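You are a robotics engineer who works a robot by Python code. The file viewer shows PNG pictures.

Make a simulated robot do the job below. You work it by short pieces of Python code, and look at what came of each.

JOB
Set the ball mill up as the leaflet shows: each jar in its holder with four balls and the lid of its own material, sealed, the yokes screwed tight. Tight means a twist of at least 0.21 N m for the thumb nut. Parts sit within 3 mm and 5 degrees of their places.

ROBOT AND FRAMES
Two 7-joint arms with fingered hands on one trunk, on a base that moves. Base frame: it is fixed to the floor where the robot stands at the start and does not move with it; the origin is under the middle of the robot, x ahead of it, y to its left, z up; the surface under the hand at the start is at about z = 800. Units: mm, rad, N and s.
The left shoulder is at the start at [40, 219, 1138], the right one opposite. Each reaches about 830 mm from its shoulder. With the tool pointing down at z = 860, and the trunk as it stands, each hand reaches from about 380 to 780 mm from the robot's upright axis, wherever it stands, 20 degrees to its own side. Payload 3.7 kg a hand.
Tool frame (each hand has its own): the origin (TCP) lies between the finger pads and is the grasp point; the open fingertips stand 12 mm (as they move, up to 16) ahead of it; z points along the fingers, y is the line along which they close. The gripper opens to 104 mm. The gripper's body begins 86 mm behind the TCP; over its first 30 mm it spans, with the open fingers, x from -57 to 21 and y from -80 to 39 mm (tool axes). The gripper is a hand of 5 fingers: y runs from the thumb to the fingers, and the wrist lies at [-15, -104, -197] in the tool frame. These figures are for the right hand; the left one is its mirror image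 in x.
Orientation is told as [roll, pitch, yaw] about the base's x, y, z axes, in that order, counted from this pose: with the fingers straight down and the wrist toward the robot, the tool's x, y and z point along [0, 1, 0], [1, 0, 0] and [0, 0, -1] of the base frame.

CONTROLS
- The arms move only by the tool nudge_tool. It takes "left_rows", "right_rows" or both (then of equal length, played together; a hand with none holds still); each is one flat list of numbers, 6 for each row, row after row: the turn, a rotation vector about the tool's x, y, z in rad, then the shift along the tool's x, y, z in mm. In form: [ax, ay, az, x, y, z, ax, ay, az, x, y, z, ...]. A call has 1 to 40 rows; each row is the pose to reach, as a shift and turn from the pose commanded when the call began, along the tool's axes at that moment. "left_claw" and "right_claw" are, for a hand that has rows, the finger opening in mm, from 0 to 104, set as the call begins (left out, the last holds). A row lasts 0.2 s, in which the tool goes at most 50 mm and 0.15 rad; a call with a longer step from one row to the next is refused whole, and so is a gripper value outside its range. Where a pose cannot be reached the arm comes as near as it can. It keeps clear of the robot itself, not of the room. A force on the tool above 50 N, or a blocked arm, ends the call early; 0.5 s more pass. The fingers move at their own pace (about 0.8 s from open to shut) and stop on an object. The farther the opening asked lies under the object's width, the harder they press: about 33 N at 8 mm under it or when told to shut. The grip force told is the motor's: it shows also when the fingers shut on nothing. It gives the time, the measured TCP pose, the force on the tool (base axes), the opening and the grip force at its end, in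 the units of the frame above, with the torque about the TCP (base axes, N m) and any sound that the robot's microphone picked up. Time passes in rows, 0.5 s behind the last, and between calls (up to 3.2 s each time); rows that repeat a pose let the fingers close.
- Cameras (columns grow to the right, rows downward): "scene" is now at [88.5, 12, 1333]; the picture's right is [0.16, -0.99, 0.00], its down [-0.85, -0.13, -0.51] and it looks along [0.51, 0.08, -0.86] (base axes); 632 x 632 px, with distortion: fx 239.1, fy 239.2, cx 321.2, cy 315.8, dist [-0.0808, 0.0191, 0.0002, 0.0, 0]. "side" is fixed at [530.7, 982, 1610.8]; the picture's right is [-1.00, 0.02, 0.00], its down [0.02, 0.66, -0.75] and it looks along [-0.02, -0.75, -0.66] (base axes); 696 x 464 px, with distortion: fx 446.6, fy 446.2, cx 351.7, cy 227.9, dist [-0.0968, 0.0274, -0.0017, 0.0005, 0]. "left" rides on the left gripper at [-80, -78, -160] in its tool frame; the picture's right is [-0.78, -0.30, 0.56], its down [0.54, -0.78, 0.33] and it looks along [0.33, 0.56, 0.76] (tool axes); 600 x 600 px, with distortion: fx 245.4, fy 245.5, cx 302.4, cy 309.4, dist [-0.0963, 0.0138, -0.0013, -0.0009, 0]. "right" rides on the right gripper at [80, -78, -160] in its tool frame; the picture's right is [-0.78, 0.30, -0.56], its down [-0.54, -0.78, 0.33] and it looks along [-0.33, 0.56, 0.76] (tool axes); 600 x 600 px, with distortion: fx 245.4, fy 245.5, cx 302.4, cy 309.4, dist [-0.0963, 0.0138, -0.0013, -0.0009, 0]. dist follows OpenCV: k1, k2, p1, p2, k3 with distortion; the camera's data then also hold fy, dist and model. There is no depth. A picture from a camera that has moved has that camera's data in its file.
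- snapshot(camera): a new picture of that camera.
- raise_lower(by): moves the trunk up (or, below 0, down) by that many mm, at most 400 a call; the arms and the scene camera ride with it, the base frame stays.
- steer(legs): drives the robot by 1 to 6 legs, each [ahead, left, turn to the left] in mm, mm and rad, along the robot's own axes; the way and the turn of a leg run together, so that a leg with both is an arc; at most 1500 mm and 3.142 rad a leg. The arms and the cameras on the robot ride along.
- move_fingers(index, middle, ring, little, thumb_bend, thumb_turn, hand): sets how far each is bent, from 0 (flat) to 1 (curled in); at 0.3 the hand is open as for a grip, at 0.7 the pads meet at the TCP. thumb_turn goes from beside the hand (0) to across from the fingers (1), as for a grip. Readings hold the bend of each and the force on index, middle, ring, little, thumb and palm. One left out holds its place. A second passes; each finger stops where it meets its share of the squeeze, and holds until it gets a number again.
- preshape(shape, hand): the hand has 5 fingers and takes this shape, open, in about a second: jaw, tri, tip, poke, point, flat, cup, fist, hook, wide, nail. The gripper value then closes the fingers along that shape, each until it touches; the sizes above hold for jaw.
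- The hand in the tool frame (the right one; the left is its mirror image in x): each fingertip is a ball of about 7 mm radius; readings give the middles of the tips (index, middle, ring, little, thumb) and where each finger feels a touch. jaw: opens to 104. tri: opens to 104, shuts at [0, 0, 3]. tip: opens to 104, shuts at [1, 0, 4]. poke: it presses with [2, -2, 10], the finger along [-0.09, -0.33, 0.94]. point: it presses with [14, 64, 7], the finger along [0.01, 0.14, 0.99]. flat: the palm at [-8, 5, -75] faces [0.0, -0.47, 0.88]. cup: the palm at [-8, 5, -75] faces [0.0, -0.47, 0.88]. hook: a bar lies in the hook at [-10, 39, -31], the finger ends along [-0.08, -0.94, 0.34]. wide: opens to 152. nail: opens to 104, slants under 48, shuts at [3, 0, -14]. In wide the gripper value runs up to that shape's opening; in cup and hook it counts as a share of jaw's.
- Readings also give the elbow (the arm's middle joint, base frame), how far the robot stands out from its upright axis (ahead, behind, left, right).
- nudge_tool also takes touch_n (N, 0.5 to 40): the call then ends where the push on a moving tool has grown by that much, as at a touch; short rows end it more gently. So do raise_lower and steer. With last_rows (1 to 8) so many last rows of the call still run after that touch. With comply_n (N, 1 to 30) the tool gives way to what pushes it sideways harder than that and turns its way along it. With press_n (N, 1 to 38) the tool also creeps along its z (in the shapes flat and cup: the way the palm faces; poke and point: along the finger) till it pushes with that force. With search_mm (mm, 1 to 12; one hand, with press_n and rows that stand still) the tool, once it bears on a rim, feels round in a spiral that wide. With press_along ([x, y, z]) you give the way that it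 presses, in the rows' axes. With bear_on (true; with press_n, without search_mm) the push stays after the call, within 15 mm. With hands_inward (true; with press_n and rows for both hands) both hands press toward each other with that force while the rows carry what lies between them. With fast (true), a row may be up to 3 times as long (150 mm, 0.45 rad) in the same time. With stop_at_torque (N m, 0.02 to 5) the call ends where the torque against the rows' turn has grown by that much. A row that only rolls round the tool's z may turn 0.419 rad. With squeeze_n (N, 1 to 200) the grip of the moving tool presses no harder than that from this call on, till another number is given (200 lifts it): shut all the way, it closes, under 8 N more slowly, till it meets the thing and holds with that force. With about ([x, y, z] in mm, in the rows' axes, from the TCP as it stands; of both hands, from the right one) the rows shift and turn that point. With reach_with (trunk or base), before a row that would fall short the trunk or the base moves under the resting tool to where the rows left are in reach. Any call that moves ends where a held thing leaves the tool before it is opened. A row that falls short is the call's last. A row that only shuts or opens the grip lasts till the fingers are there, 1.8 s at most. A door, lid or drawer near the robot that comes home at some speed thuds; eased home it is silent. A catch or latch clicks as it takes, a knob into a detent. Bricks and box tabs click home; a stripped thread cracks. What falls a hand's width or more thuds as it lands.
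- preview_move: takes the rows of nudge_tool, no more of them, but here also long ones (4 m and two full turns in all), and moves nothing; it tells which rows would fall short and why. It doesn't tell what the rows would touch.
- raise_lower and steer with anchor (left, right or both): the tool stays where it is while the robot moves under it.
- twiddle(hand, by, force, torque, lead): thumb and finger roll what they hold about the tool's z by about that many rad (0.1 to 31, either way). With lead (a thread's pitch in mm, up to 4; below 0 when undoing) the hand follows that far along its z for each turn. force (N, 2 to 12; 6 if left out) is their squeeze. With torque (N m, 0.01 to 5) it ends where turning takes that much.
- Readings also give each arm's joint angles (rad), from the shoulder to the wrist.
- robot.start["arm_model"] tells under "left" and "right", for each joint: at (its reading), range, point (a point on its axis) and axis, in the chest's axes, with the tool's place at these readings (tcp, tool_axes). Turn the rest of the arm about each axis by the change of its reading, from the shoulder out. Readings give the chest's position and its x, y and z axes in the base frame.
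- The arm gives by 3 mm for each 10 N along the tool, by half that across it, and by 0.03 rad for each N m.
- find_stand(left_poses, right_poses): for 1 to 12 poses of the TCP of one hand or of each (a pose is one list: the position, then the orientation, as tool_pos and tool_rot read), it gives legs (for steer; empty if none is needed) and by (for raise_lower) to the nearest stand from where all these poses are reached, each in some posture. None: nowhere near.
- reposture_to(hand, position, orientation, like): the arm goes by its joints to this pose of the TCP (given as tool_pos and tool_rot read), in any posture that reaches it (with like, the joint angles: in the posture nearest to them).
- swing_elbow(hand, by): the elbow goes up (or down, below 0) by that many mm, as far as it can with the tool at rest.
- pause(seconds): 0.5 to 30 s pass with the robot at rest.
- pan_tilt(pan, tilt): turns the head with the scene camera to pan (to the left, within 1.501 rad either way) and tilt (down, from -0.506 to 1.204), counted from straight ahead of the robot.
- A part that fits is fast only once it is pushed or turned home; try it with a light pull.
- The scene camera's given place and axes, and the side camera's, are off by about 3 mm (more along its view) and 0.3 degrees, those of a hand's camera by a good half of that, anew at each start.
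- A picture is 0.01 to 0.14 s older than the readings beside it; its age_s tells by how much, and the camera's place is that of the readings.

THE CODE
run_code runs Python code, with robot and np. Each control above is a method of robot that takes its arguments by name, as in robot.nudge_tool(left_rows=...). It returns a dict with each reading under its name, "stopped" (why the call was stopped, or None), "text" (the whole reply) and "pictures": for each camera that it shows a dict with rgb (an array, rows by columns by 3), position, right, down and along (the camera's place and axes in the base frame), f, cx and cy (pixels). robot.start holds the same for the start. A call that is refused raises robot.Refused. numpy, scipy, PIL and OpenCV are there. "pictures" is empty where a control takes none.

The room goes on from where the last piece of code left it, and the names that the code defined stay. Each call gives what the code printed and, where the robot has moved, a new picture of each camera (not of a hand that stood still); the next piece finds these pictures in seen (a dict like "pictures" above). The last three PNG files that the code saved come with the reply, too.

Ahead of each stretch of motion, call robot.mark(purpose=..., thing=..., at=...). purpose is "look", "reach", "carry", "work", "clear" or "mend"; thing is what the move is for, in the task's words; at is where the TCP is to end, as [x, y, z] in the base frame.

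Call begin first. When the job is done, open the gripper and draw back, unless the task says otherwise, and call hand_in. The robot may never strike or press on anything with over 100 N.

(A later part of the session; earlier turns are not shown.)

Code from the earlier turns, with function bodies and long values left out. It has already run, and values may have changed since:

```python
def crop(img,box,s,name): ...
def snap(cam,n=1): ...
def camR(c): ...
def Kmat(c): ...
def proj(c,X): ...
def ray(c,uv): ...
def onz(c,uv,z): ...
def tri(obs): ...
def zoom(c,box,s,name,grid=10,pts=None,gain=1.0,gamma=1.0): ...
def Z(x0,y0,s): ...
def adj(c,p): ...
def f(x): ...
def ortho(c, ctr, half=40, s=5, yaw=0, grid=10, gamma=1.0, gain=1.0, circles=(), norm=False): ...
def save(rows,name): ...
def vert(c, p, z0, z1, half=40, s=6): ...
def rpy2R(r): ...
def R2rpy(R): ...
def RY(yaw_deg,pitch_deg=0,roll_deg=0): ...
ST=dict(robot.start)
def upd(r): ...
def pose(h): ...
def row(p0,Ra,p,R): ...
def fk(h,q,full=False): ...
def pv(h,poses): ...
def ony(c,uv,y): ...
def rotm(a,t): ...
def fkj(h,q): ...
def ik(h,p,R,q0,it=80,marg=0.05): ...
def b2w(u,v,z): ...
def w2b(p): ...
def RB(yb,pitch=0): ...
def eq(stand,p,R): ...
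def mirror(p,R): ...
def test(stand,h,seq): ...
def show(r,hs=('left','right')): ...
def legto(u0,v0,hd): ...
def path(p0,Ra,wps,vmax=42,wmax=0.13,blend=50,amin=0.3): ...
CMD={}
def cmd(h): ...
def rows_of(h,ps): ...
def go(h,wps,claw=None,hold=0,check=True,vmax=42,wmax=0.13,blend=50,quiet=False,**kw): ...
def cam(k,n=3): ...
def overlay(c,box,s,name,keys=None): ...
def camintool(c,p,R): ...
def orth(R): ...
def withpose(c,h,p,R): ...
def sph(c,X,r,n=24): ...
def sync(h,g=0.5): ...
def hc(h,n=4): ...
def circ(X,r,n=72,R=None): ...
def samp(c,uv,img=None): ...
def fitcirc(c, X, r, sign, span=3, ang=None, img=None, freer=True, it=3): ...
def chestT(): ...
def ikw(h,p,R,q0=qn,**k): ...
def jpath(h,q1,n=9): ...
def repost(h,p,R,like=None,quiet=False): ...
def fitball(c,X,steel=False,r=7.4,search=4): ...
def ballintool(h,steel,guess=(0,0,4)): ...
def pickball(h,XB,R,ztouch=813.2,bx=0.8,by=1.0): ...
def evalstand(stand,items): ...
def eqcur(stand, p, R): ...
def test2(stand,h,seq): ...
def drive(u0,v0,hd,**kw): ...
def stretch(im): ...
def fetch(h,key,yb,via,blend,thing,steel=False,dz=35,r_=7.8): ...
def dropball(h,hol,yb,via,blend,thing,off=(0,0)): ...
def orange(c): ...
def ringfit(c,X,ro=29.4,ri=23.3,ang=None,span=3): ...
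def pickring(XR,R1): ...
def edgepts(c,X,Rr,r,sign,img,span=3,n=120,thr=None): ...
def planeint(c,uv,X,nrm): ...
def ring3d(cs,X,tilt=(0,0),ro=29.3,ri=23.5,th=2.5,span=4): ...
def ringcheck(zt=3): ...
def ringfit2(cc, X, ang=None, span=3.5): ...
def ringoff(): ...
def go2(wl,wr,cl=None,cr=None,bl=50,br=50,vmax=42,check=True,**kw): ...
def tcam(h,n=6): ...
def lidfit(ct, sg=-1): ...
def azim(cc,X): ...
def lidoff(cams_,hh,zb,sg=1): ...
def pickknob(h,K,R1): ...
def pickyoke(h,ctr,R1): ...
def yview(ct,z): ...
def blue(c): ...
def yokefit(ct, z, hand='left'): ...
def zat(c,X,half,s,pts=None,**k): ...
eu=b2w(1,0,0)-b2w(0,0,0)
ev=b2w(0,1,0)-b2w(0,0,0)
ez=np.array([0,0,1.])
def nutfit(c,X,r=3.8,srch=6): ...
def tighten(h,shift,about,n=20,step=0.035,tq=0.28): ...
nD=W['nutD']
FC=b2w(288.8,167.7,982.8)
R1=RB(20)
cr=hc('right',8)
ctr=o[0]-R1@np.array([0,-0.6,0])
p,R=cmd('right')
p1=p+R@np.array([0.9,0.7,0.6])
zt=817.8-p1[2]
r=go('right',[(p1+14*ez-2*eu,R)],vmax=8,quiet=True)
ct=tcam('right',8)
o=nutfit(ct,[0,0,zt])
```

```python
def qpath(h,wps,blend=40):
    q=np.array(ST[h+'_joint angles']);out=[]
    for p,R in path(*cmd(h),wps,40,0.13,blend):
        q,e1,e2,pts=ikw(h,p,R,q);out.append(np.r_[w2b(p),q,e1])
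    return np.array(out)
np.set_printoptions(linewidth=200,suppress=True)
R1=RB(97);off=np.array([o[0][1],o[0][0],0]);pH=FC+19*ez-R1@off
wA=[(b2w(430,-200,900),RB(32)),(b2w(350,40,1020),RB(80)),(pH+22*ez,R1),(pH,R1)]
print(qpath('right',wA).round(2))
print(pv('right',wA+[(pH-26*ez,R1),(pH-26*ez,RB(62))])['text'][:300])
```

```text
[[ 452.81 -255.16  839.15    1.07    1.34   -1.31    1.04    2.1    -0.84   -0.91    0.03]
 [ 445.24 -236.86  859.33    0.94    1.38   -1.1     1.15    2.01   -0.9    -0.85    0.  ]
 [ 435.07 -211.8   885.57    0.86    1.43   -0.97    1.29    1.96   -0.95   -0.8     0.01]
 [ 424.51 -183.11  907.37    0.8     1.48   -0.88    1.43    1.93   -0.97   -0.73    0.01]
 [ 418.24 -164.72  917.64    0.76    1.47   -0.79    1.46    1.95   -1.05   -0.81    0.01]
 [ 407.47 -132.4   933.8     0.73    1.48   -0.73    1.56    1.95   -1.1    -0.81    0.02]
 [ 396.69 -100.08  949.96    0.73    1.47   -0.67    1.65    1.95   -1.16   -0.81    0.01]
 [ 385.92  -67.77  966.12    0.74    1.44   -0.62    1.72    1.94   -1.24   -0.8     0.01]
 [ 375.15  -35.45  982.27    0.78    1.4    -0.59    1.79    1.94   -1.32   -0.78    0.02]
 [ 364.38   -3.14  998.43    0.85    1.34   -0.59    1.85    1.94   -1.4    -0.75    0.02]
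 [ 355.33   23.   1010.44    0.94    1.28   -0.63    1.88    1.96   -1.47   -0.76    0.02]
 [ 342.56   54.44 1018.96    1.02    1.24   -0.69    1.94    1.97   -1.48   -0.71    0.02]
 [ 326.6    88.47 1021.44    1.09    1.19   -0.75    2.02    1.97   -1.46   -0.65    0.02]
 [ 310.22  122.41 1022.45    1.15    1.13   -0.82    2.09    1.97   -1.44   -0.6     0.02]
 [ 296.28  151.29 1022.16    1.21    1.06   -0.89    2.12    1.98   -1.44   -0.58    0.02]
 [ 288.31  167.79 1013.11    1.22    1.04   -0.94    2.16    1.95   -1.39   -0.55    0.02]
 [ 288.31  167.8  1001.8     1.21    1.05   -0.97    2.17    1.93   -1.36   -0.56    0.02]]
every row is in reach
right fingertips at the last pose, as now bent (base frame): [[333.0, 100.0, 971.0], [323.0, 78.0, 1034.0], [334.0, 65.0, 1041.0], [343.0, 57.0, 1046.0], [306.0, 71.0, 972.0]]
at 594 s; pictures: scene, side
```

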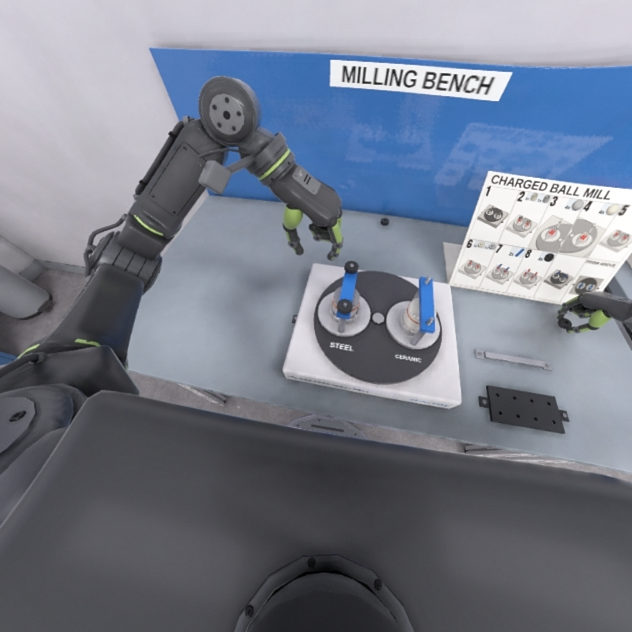

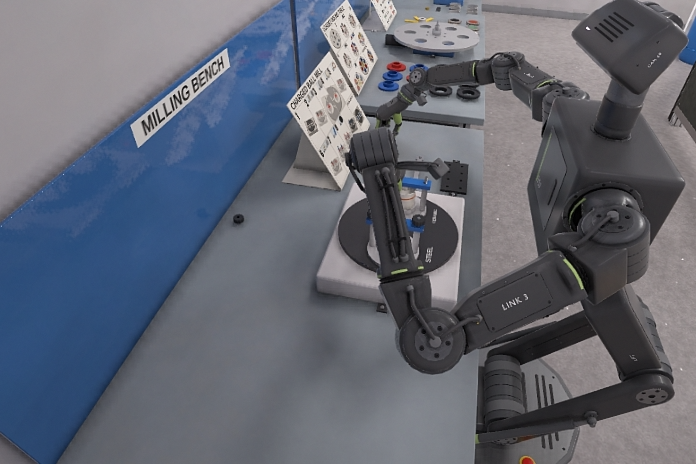

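```python
r=go('right',wA,vmax=38,hold=2,blend=35)
sync('right')
cl=hc('left',6);cr=hc('right',6);cs=cam('scene',6);cd=cam('side',6)
ct=tcam('right',8);o=nutfit(ct,[0,0,zt]);print('tool y,x',o)
save([[vert(c,FC,935,1025,half=20,s=9) for c in (cl,cr,cs,cd)]],'a.png')
for c in (cl,cr,cs,cd):
    d=w2b(FC)[:2]-w2b(c['position'])[:2];d/=np.linalg.norm(d);print(w2b(c['position']).round(0),'e',np.round([d[1],-d[0]],3))
```

```text
t 598.5 stopped None
  > right joints allow a turn about the tool's z of: [0.873, -2.967]
right pos [318.6, 86.4, 1000.8] b [ 285.4  165.9 1000.8] rpy [-0.1 -0.1 81.9] F [0.0, -0.7, 0.7] T [0.03, 0.02, -0.01] w 26.1 g 8.3
   ff [6.8, 0.0, 0.1, 0.0, 6.7, 0.1] tips [[-0.1, 19.0, 4.3], [-7.7, -3.1, -59.2], [-25.3, -5.8, -66.7], [-37.0, -4.7, -70.9], [-0.1, -20.1, 3.0]] q [1.719, 1.152, -1.573, 2.183, 2.089, -1.122, -0.691] elb [103.0, -219.7, 1174.9]
    right_mean force [-0.12, 0.09, -0.33]
    right_touch [[-1.3, 15.1, 4.1], None, None, None, [0.5, -14.7, 2.7]]
base [28.2, 312.3, -0.219] chest [31.5, 311.2, 1152.9]
sync [-3.6 -0.9 -1.4] [ 0.01 -0.15 -0.1 ]
tool y,x (array([ 0.04339822, -0.55838637,  3.41919842]), 3.83, 0.1)
[ 267.  477. 1205.] e [-0.998 -0.071]
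[ 217.   80. 1161.] e [ 0.773 -0.635]
[  38.  323. 1349.] e [-0.525 -0.851]
[ 259. 1085. 1609.] e [-0.999 -0.032]
at 598 s; pictures: scene, right, side, a.png
```

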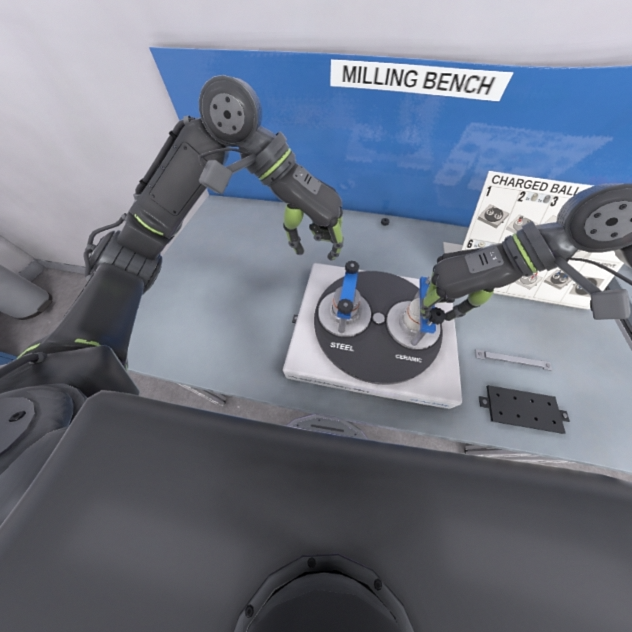

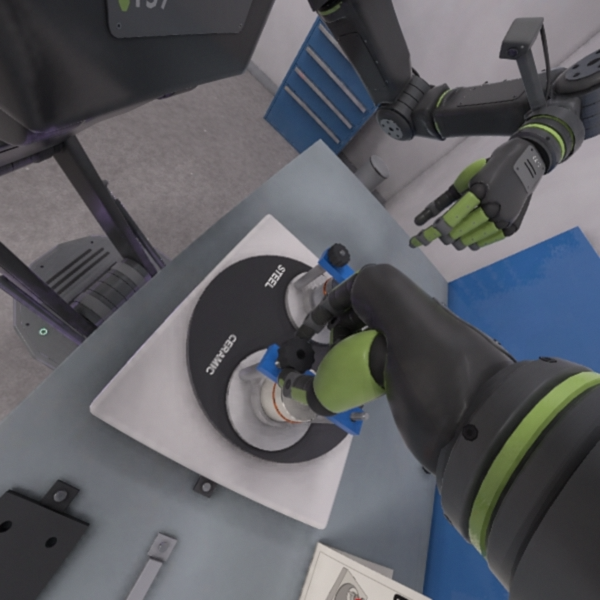

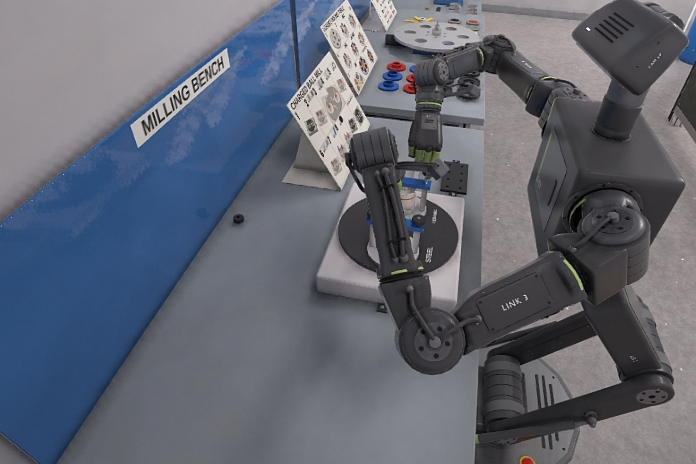

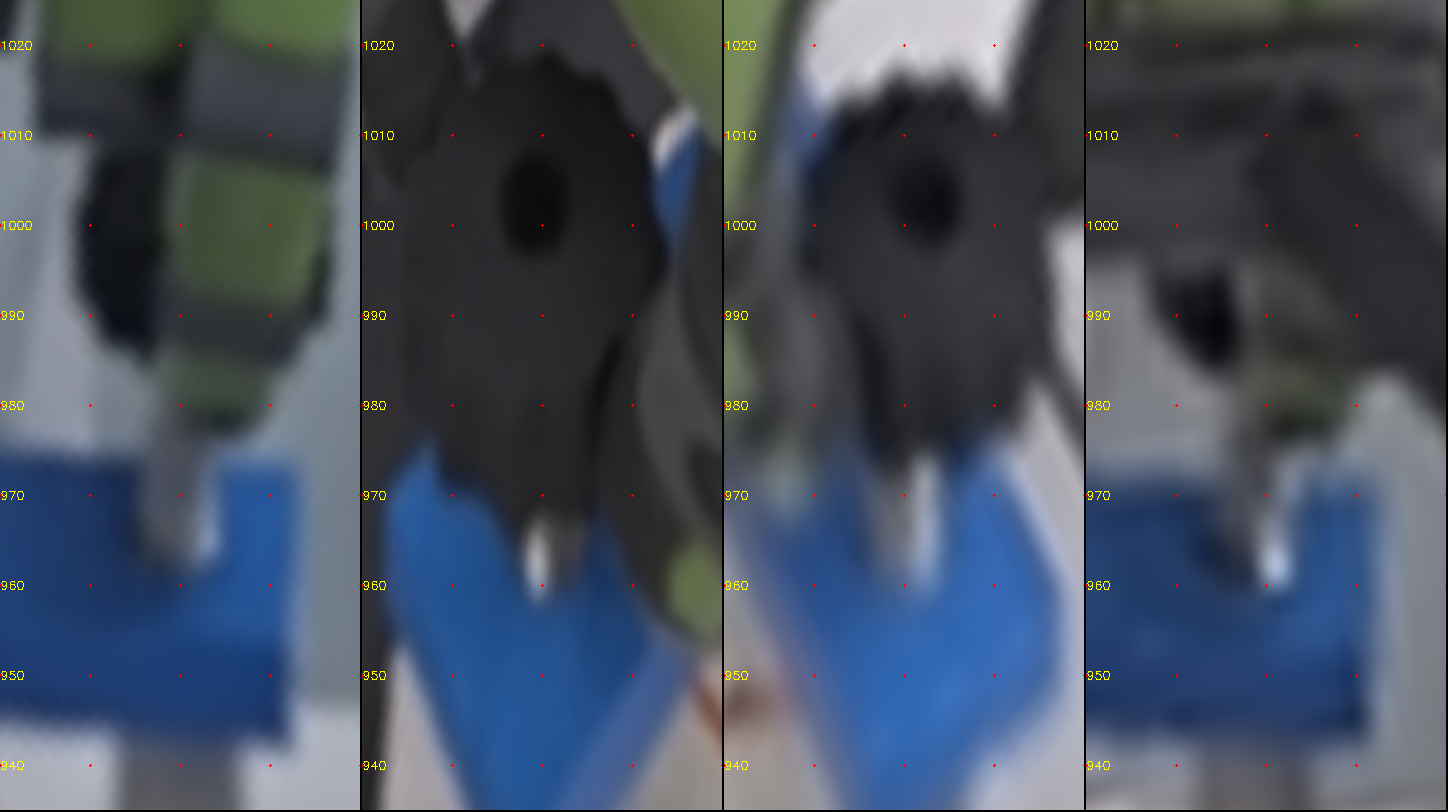

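```python
p,R=cmd('right')
p1=p+2.8*eu+0.85*ev
r=go('right',[(p1-0.7*ez,R),(p1-26*ez,R)],vmax=1.8,blend=0.3,touch_n=3.5)
sync('right')
cl=hc('left',6);cr=hc('right',6);cs=cam('scene',6)
ct=tcam('right',8);o=nutfit(ct,[0,0,zt]);print('tool y,x',o)
save([[vert(c,FC,935,1025,half=20,s=9) for c in (cl,cr,cs)]],'a.png')
```

```text
t 600.5 stopped stopped in row 8 (right hand): the force on the tool changed by as much as was asked; the commanded pose now lies on the row's line, as far along as the tool got
  > right joints allow a turn about the tool's z of: [0.873, -2.967]
  > stopped in row 8 (right hand): the force on the tool changed by as much as was asked; the commanded pose now lies on the row's line, as far along as the tool got
right pos [324.1, 87.5, 997.8] b [290.4 168.4 997.8] rpy [-0.1 -0.1 81.9] F [0.2, -0.7, 1.2] T [-0.01, 0.0, -0.03] w 26.0 g 8.3
   ff [7.2, 0.0, 0.1, 0.0, 7.4, 0.0] tips [[-0.1, 19.0, 4.3], [-7.7, -3.1, -59.2], [-25.3, -5.8, -66.7], [-37.0, -4.7, -70.9], [-0.1, -20.1, 3.0]] q [1.705, 1.136, -1.574, 2.169, 2.079, -1.115, -0.695] elb [108.3, -215.8, 1172.2]
    right_touch [[-1.0, 15.0, 3.1], None, None, None, [1.2, -13.6, 2.9]]
base [28.2, 312.3, -0.219] chest [31.5, 311.2, 1152.9]
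tool y,x (array([ 0.38080062, -1.03960803,  3.41919842]), 3.82, 0.09)
at 600 s; pictures: scene, right, side, a.png
```

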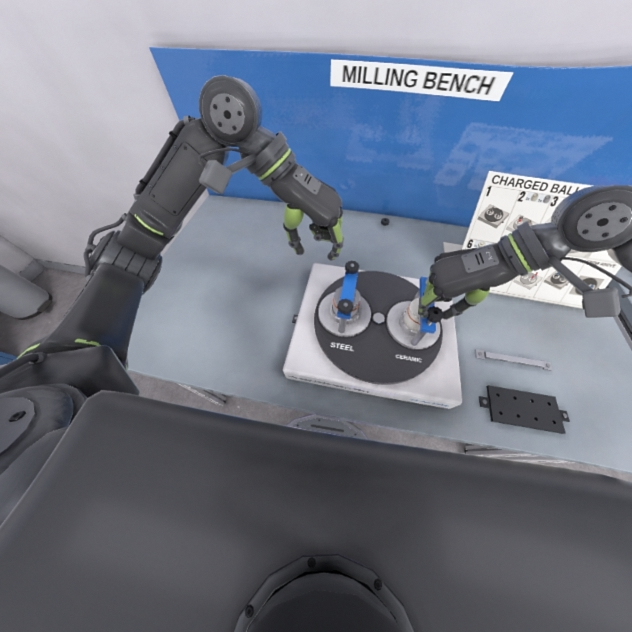

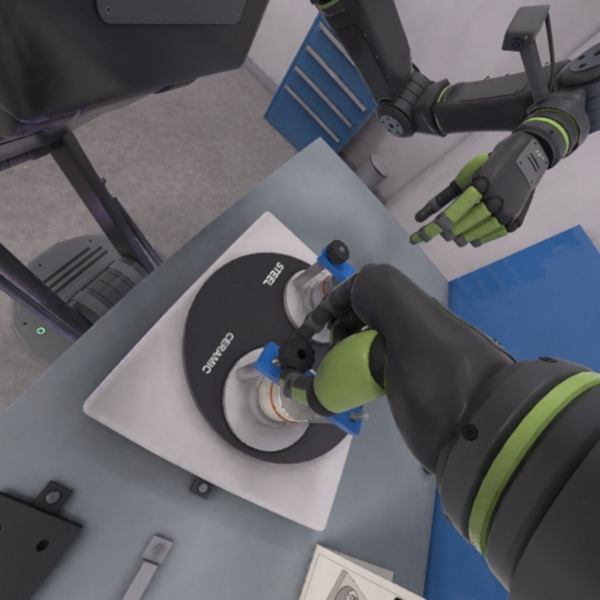

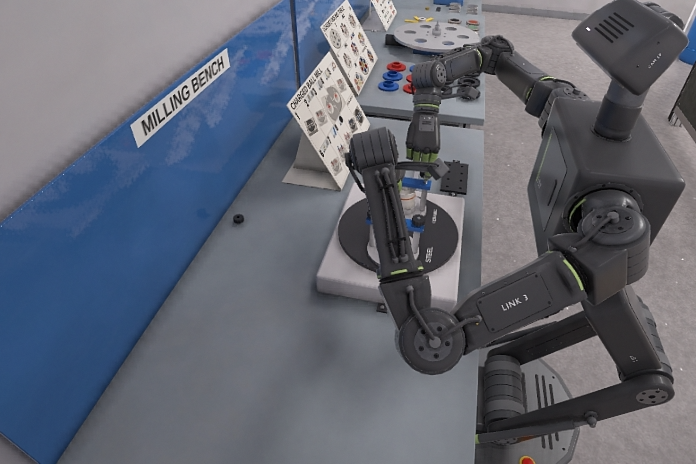

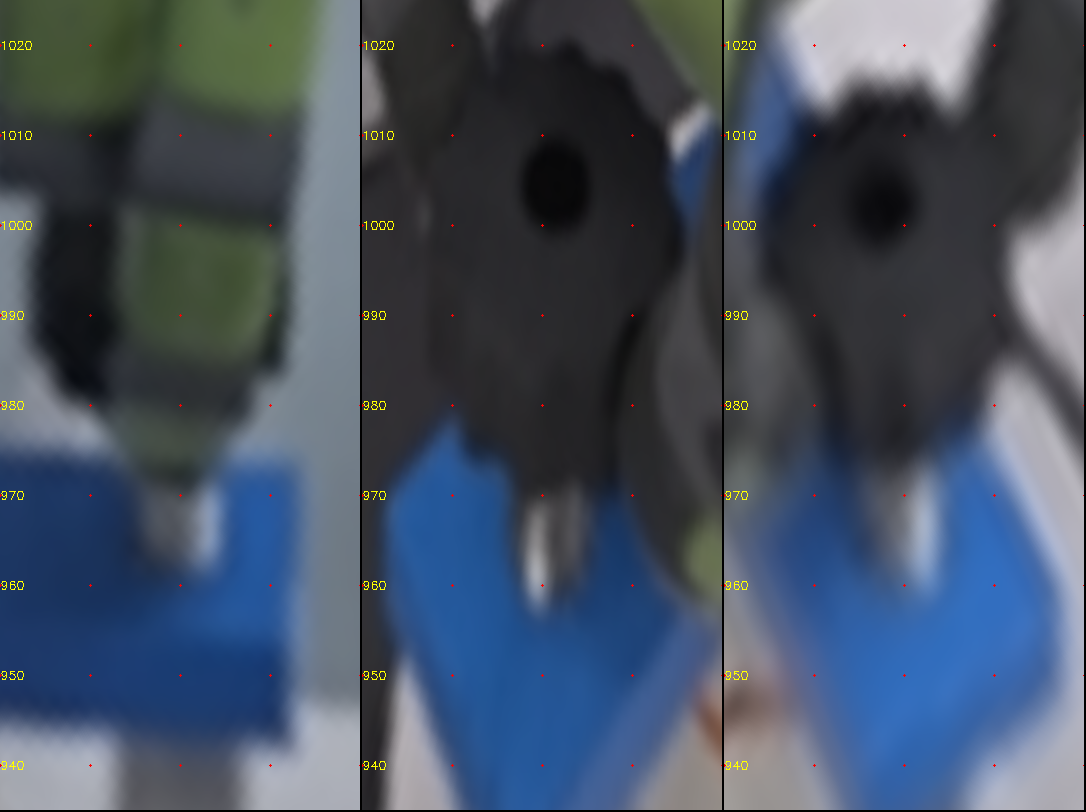

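```python
p,R=cmd('right')
p1=p-1.95*eu-1.85*ev
r=go('right',[(p+1.2*ez-0.5*eu-0.5*ev,R),(p1+1.2*ez,R)],vmax=1.2,blend=0.2,hold=1,quiet=True);print(r['right_tool_pos'],r['right_wrist_force'])
cl=hc('left',6);cr=hc('right',6);cs=cam('scene',6)
save([[vert(c,FC,935,1025,half=20,s=9) for c in (cl,cr,cs)]],'a.png')
```

```text
[320.3, 87.1, 997.9] [0.0, -0.2, 0.8]
at 602 s; pictures: scene, right, side, a.png
```

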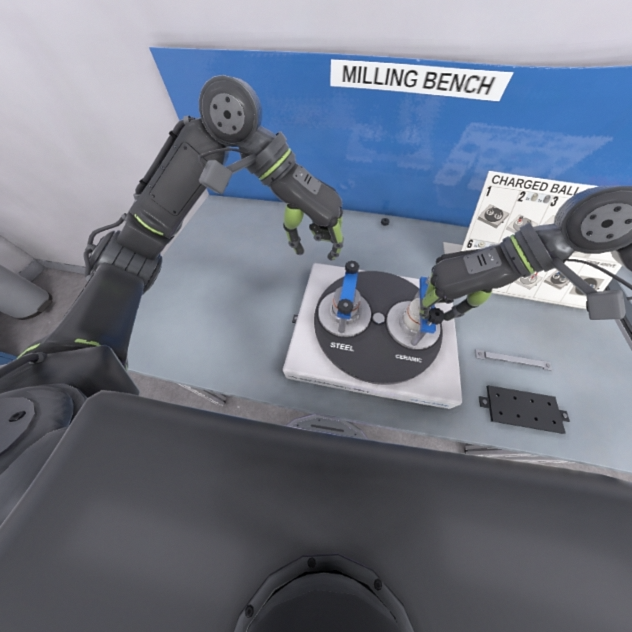

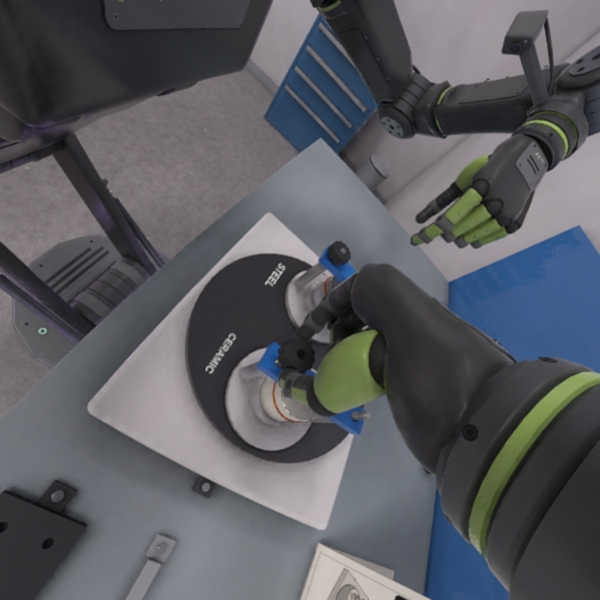

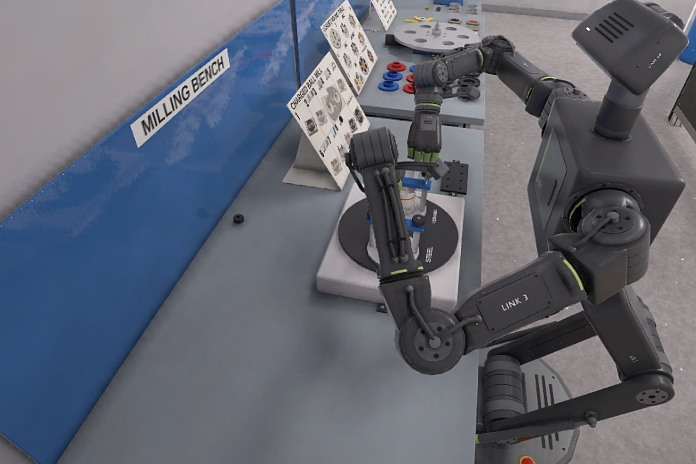

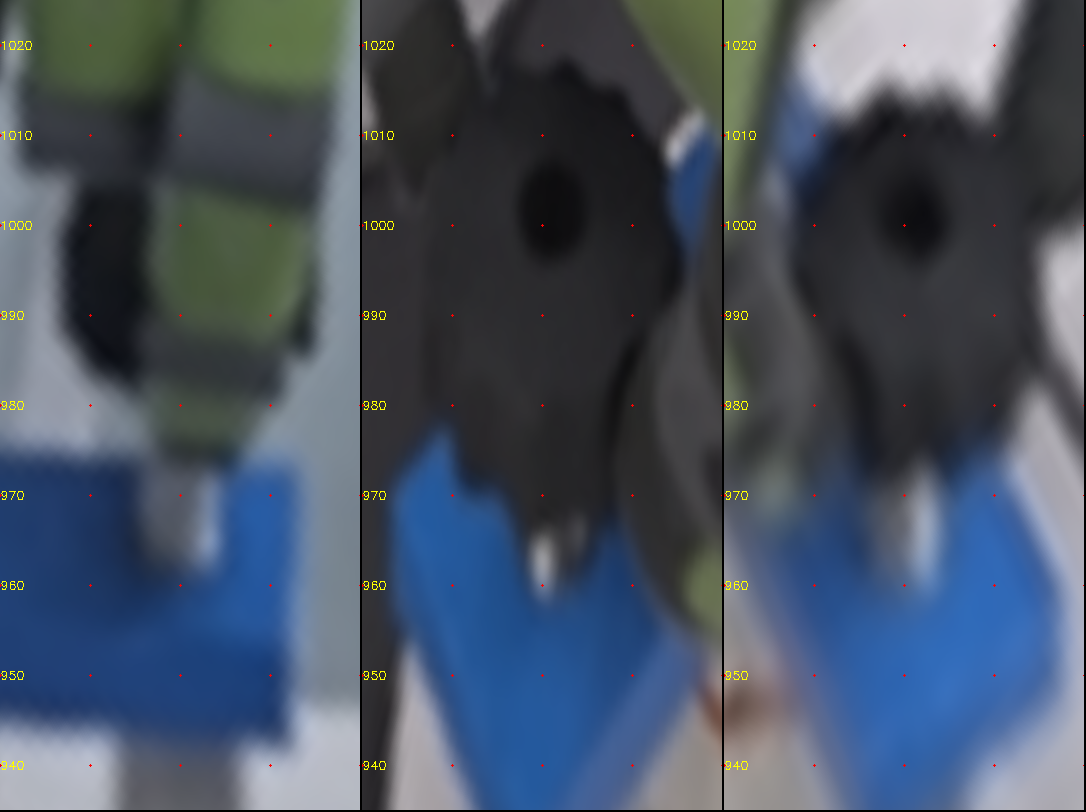

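```python
p,R=cmd('right')
p1=p+0.4*eu+0.1*ev
r=go('right',[(p1-22*ez,R)],vmax=1.6,touch_n=3.5)
sync('right')
cl=hc('left',6);cr=hc('right',6);cs=cam('scene',6)
ct=tcam('right',8);o=nutfit(ct,[0,0,zt]);print('tool y,x',o)
save([[vert(c,FC,935,1025,half=20,s=9) for c in (cl,cr,cs)]],'a.png')
```

```text
t 604.8 stopped stopped in row 12 (right hand): the force on the tool changed by as much as was asked; the commanded pose now lies on the row's line, as far along as the tool got
  > right joints allow a turn about the tool's z of: [0.873, -2.967]
  > stopped in row 12 (right hand): the force on the tool changed by as much as was asked; the commanded pose now lies on the row's line, as far along as the tool got
right pos [321.0, 86.6, 983.6] b [287.6 166.7 983.6] rpy [-0.1 -0.1 81.9] F [0.7, -1.0, 1.9] T [0.06, -0.02, -0.02] w 25.9 g 8.9
   ff [7.1, 0.0, 0.0, 0.0, 7.7, 0.0] tips [[-0.1, 19.0, 4.3], [-7.7, -3.1, -59.2], [-25.3, -5.8, -66.7], [-37.0, -4.7, -70.9], [-0.6, -19.4, 3.1]] q [1.67, 1.148, -1.583, 2.183, 2.049, -1.091, -0.705] elb [102.7, -217.3, 1168.7]
    right_touch [[-0.8, 15.9, 4.3], None, None, None, [0.5, -13.7, 3.5]]
base [28.2, 312.3, -0.219] chest [31.5, 311.2, 1152.9]
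tool y,x (array([ 0.47827359, -1.11770477,  3.41919842]), 4.02, 0.1)
at 605 s; pictures: scene, right, side, a.png
```

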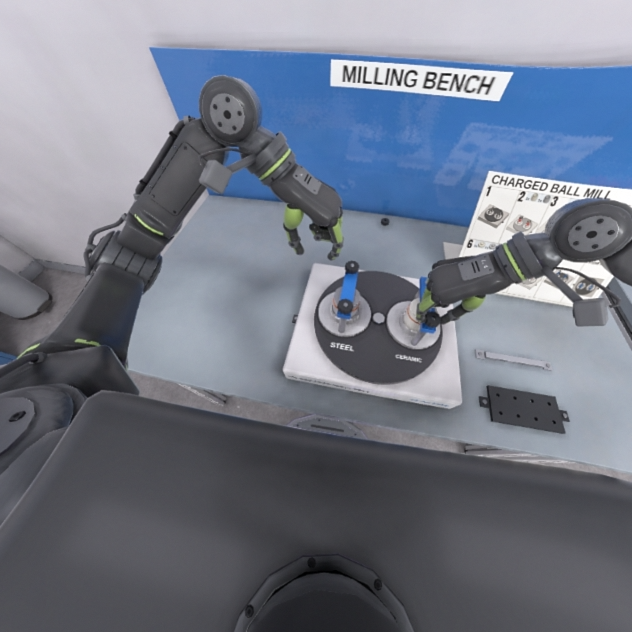

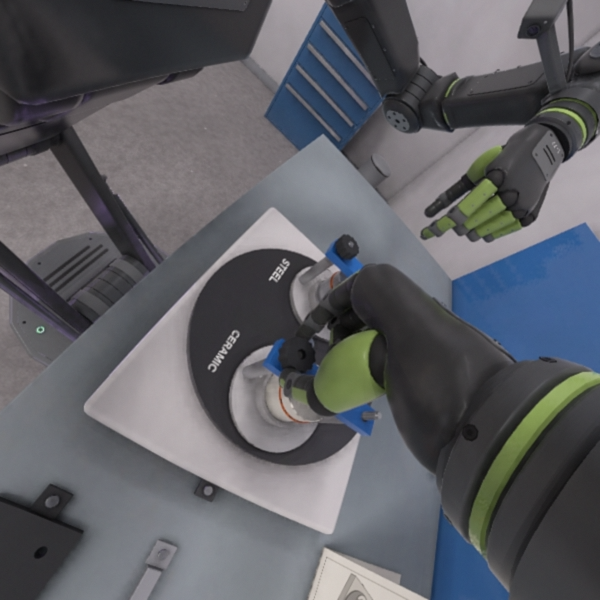

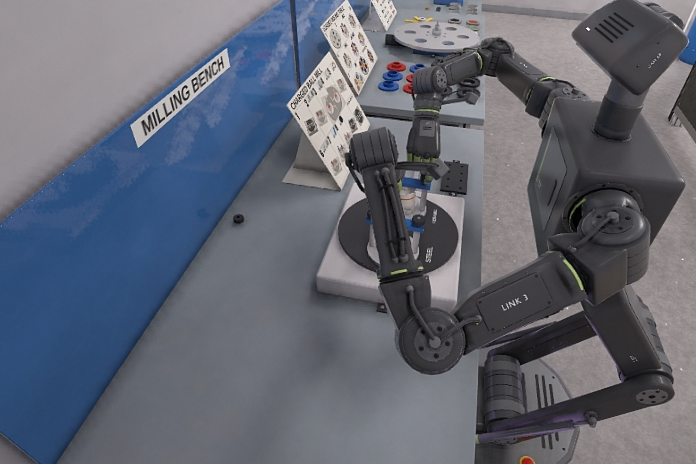

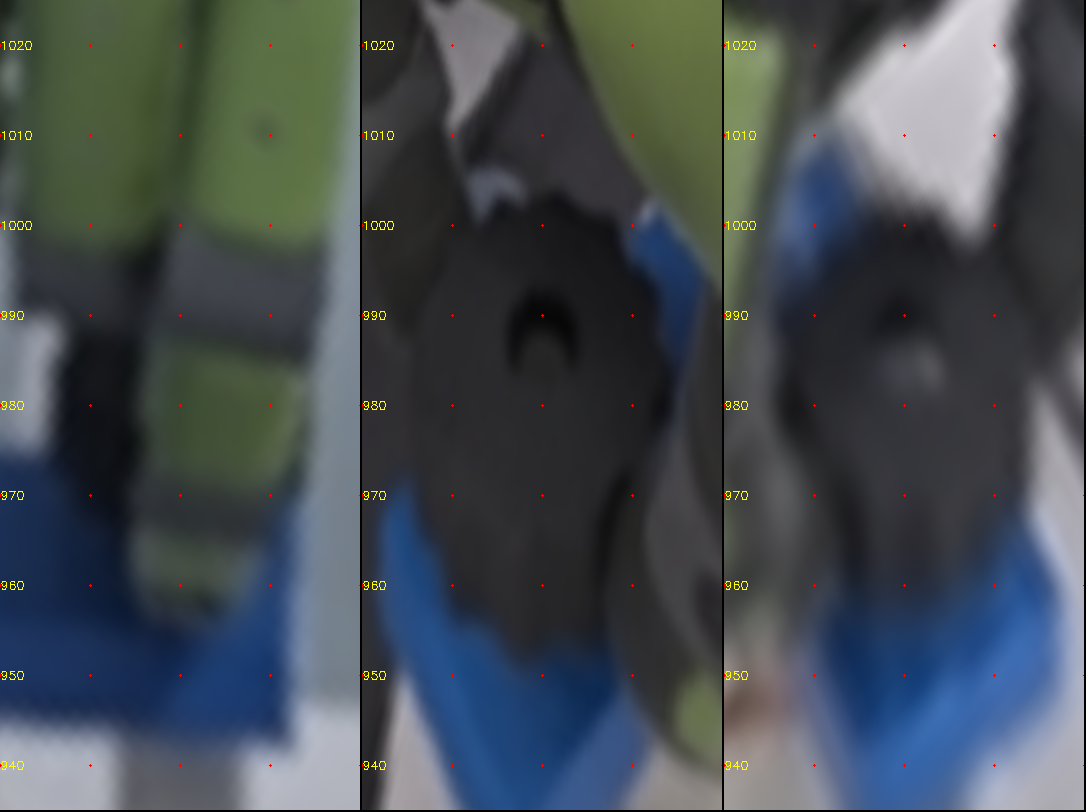

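```python
robot.mark(purpose="work",thing="thumb nut on the ceramic jar's front stud",at=[float(v) for v in FC-6*ez])
r=upd(robot.twiddle(hand='right',by=18.8,force=8,torque=0.27,lead=1.5));CMD.pop('right',None);show(r,('right',))
sync('right')
cr=hc('right',6);cl=hc('left',6);cs=cam('scene',6)
save([[vert(c,FC,935,1025,half=20,s=9) for c in (cl,cr,cs)]],'a.png')
```

```text
t 654.4 stopped None
  > fingers rolled: 18.797
  > strokes: 25
right pos [321.2, 86.5, 978.1] b [287.9 166.7 978.1] rpy [-0.1 -0.1 81.9] F [-0.5, 0.4, 0.1] T [0.03, -0.01, 0.01] w 31.7 g 0.0
   ff [0.0, 0.1, 0.1, 0.0, 0.0, 0.0] tips [[5.8, 21.2, 3.5], [-8.3, -3.2, -51.0], [-25.8, -6.1, -58.5], [-36.9, -7.5, -65.4], [-6.3, -21.9, 2.3]] q [1.66, 1.15, -1.588, 2.182, 2.039, -1.084, -0.712] elb [104.3, -215.1, 1165.0]
base [28.2, 312.3, -0.219] chest [31.5, 311.2, 1152.9]
at 654 s; pictures: scene, right, side, a.png
```

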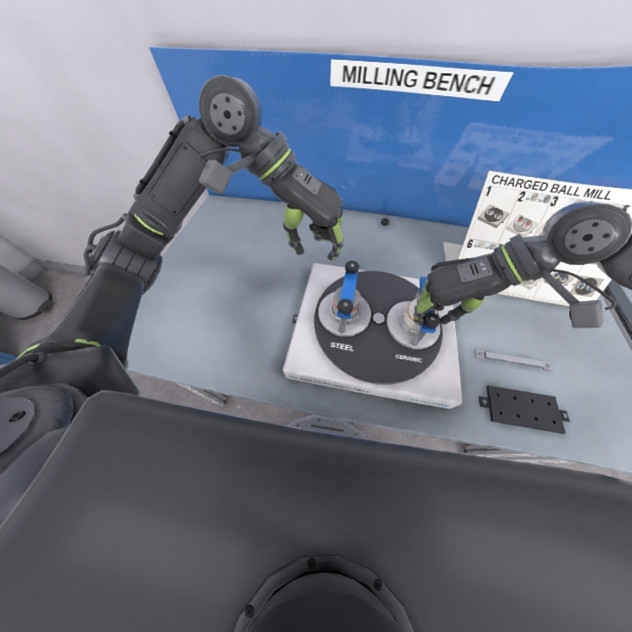

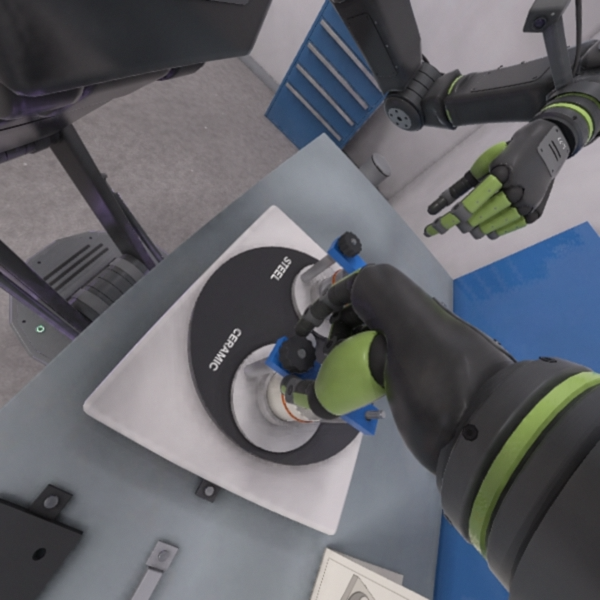

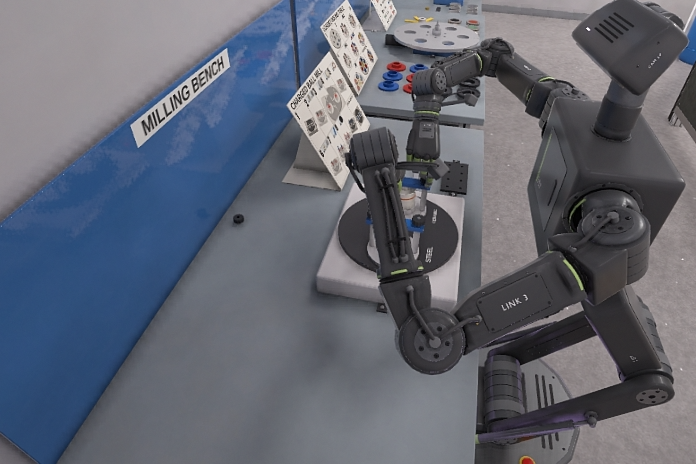

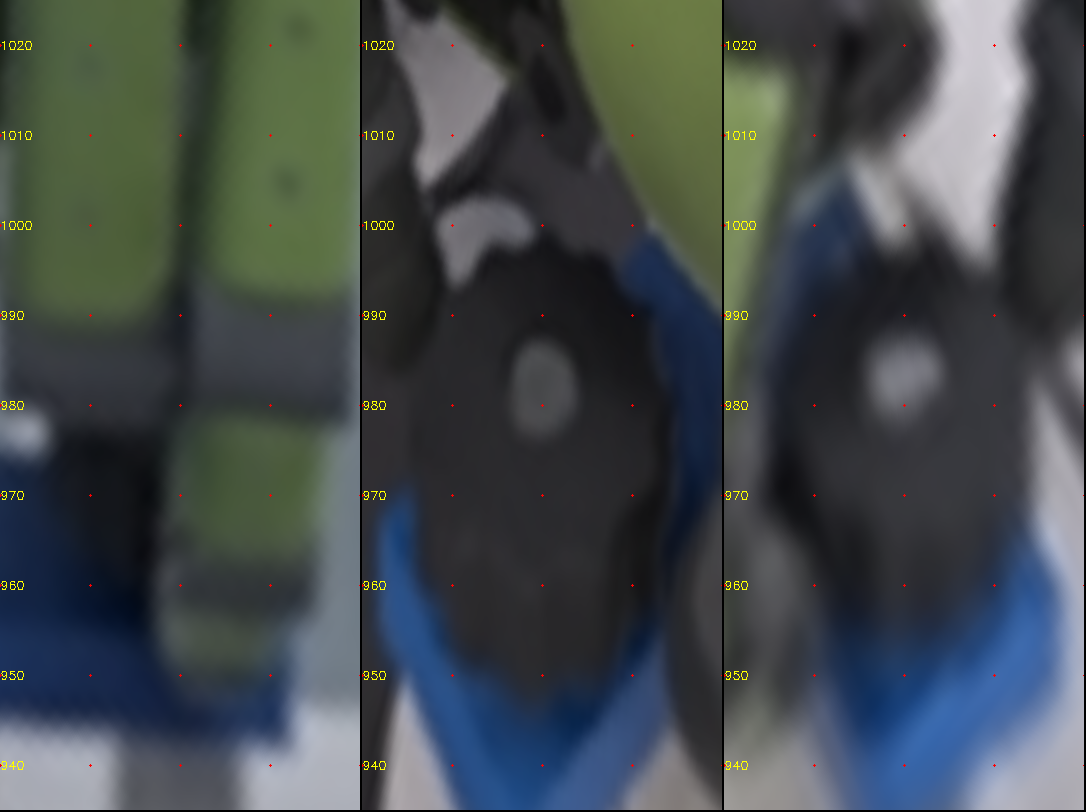

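```python
r=upd(robot.twiddle(hand='right',by=5,force=12,torque=0.27,lead=1.0));CMD.pop('right',None);show(r,('right',))
sync('right')
cr=hc('right',6);cl=hc('left',6);cs=cam('scene',6)
save([[vert(c,FC,935,1025,half=20,s=9) for c in (cl,cr,cs)]],'a.png')
ct0=tcam('right',8);save([ortho(ct0,[0,0,981-cmd('right')[0][2]],30,10,yaw=np.pi/2,gamma=0.5)],'b.png')
```

```text
t 673.2 stopped None
  > fingers rolled: 5.131
  > strokes: 8
right pos [320.6, 87.6, 977.2] b [287.  167.6 977.2] rpy [-0.1 -0.1 81.9] F [-0.3, 0.9, 0.0] T [0.01, -0.01, -0.02] w 29.8 g 0.1
   ff [0.1, 0.1, 0.0, 0.0, 0.1, 0.0] tips [[8.6, 22.0, 4.3], [-8.3, -3.2, -51.0], [-25.8, -6.1, -58.5], [-36.3, -7.2, -65.1], [-9.0, -20.2, 3.3]] q [1.656, 1.148, -1.588, 2.182, 2.037, -1.082, -0.712] elb [104.3, -215.1, 1165.0]
    right_mean force [0.53, -0.94, 0.1]
base [28.2, 312.3, -0.219] chest [31.5, 311.2, 1152.9]
at 673 s; pictures: scene, side, a.png, b.png
```

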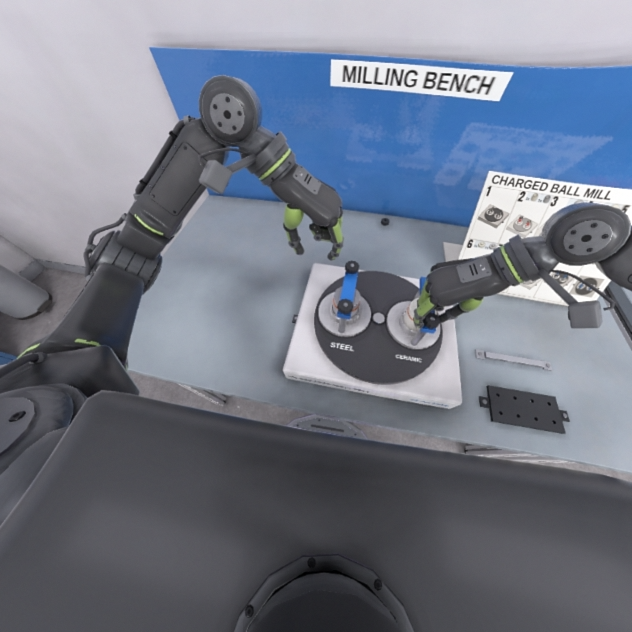

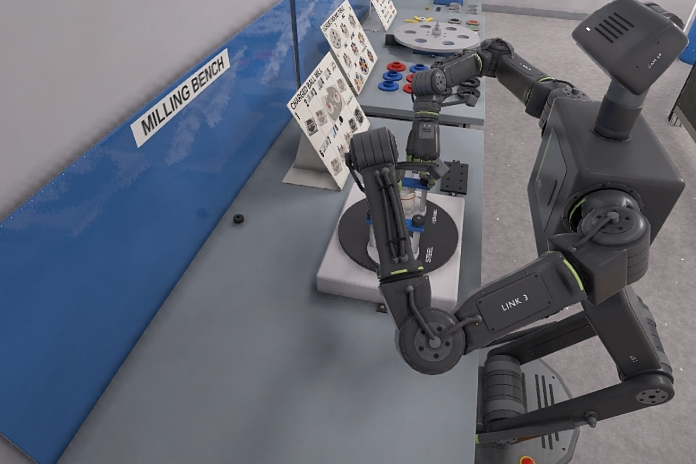

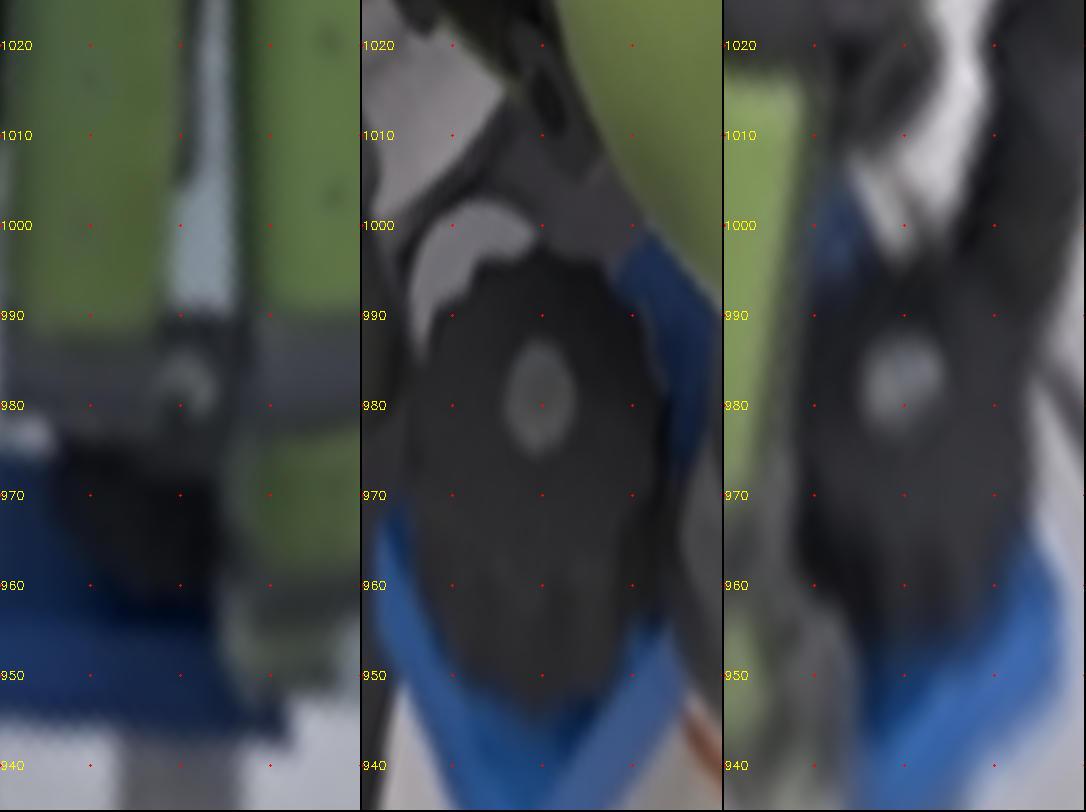

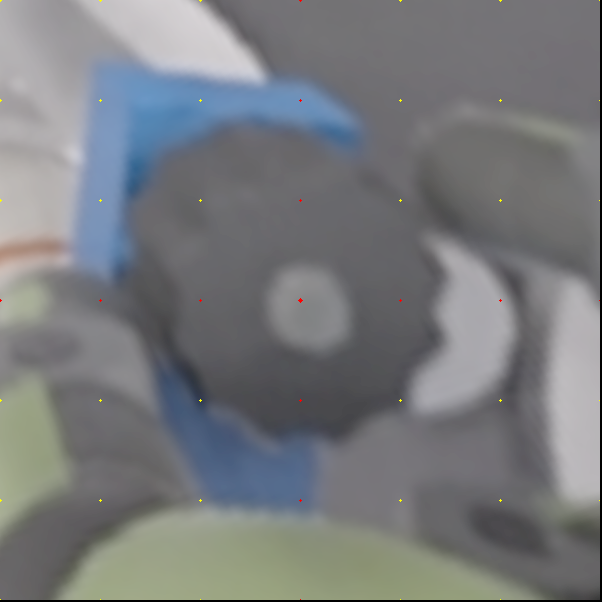

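```python
p,R=cmd('right')
r=go('right',[(p+R@np.array([-0.3,0.6,0]),R)],claw=35,hold=0,quiet=True);print(r['right_fingertips'])
p,R=cmd('right')
r=go('right',[(p,R)],claw=10,hold=4,squeeze_n=22)
ct1=tcam('right',8)
F=np.array(r['right_wrist_force'])
if np.hypot(*F[:2])<4:
    r=tighten('right',[0,0,0],[0,0,0],n=24)
sync('right')
ct2=tcam('right',8)
save([ortho(c,[0,0,3.8],30,10,yaw=np.pi/2,gamma=0.5) for c in (ct1,ct2)],'a.png')
```

```text
[[1.1, 25.3, 4.6], [-7.9, -3.3, -47.3], [-24.8, -6.8, -55.4], [-36.5, -7.7, -61.7], [-0.2, -26.6, 3.2]]
t 675.4 stopped None
  > right joints allow a turn about the tool's z of: [0.873, -2.967]
right pos [321.1, 87.6, 976.9] b [287.5 167.7 976.9] rpy [-0.1 -0.1 81.9] F [1.6, -0.3, 0.7] T [0.02, -0.01, 0.03] w 23.2 g 21.6
   ff [20.2, 0.0, 0.0, 0.0, 20.6, 0.0] tips [[4.5, 18.9, 4.6], [-8.3, -3.5, -56.9], [-25.1, -6.2, -64.4], [-37.5, -6.9, -69.1], [-2.3, -17.4, 2.5]] q [1.656, 1.148, -1.588, 2.183, 2.037, -1.08, -0.714] elb [104.3, -215.1, 1165.0]
    right_mean force [0.78, -0.17, 0.31]
    right_touch [[3.4, 15.2, 5.0], None, None, None, [-2.0, -13.0, 2.3]]
base [28.3, 312.3, -0.219] chest [31.9, 311.0, 1152.9]
t 681.5 stopped None
  > right joints allow a turn about the tool's z of: [0.0, -3.84]
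right pos [320.2, 88.0, 977.4] b [286.5 167.9 977.4] rpy [ 0.3 -0.3 34.2] F [0.5, 2.8, -2.1] T [0.01, 0.0, 0.03] w 21.2 g 21.7
   ff [20.3, 0.0, 0.1, 0.0, 18.9, 0.0] tips [[0.4, 19.4, 4.1], [-7.7, -2.5, -59.0], [-25.7, -5.2, -64.8], [-37.4, -5.2, -69.5], [0.6, -18.4, 2.5]] q [1.759, 1.25, -1.66, 2.494, 1.379, -0.993, 0.515] elb [71.7, -225.2, 1173.5]
    right_touch [[0.8, 15.1, 4.2], None, None, None, [1.3, -12.9, 2.8]]
base [28.2, 312.3, -0.219] chest [32.5, 311.8, 1149.9]
at 681 s; pictures: scene, right, side, a.png
```

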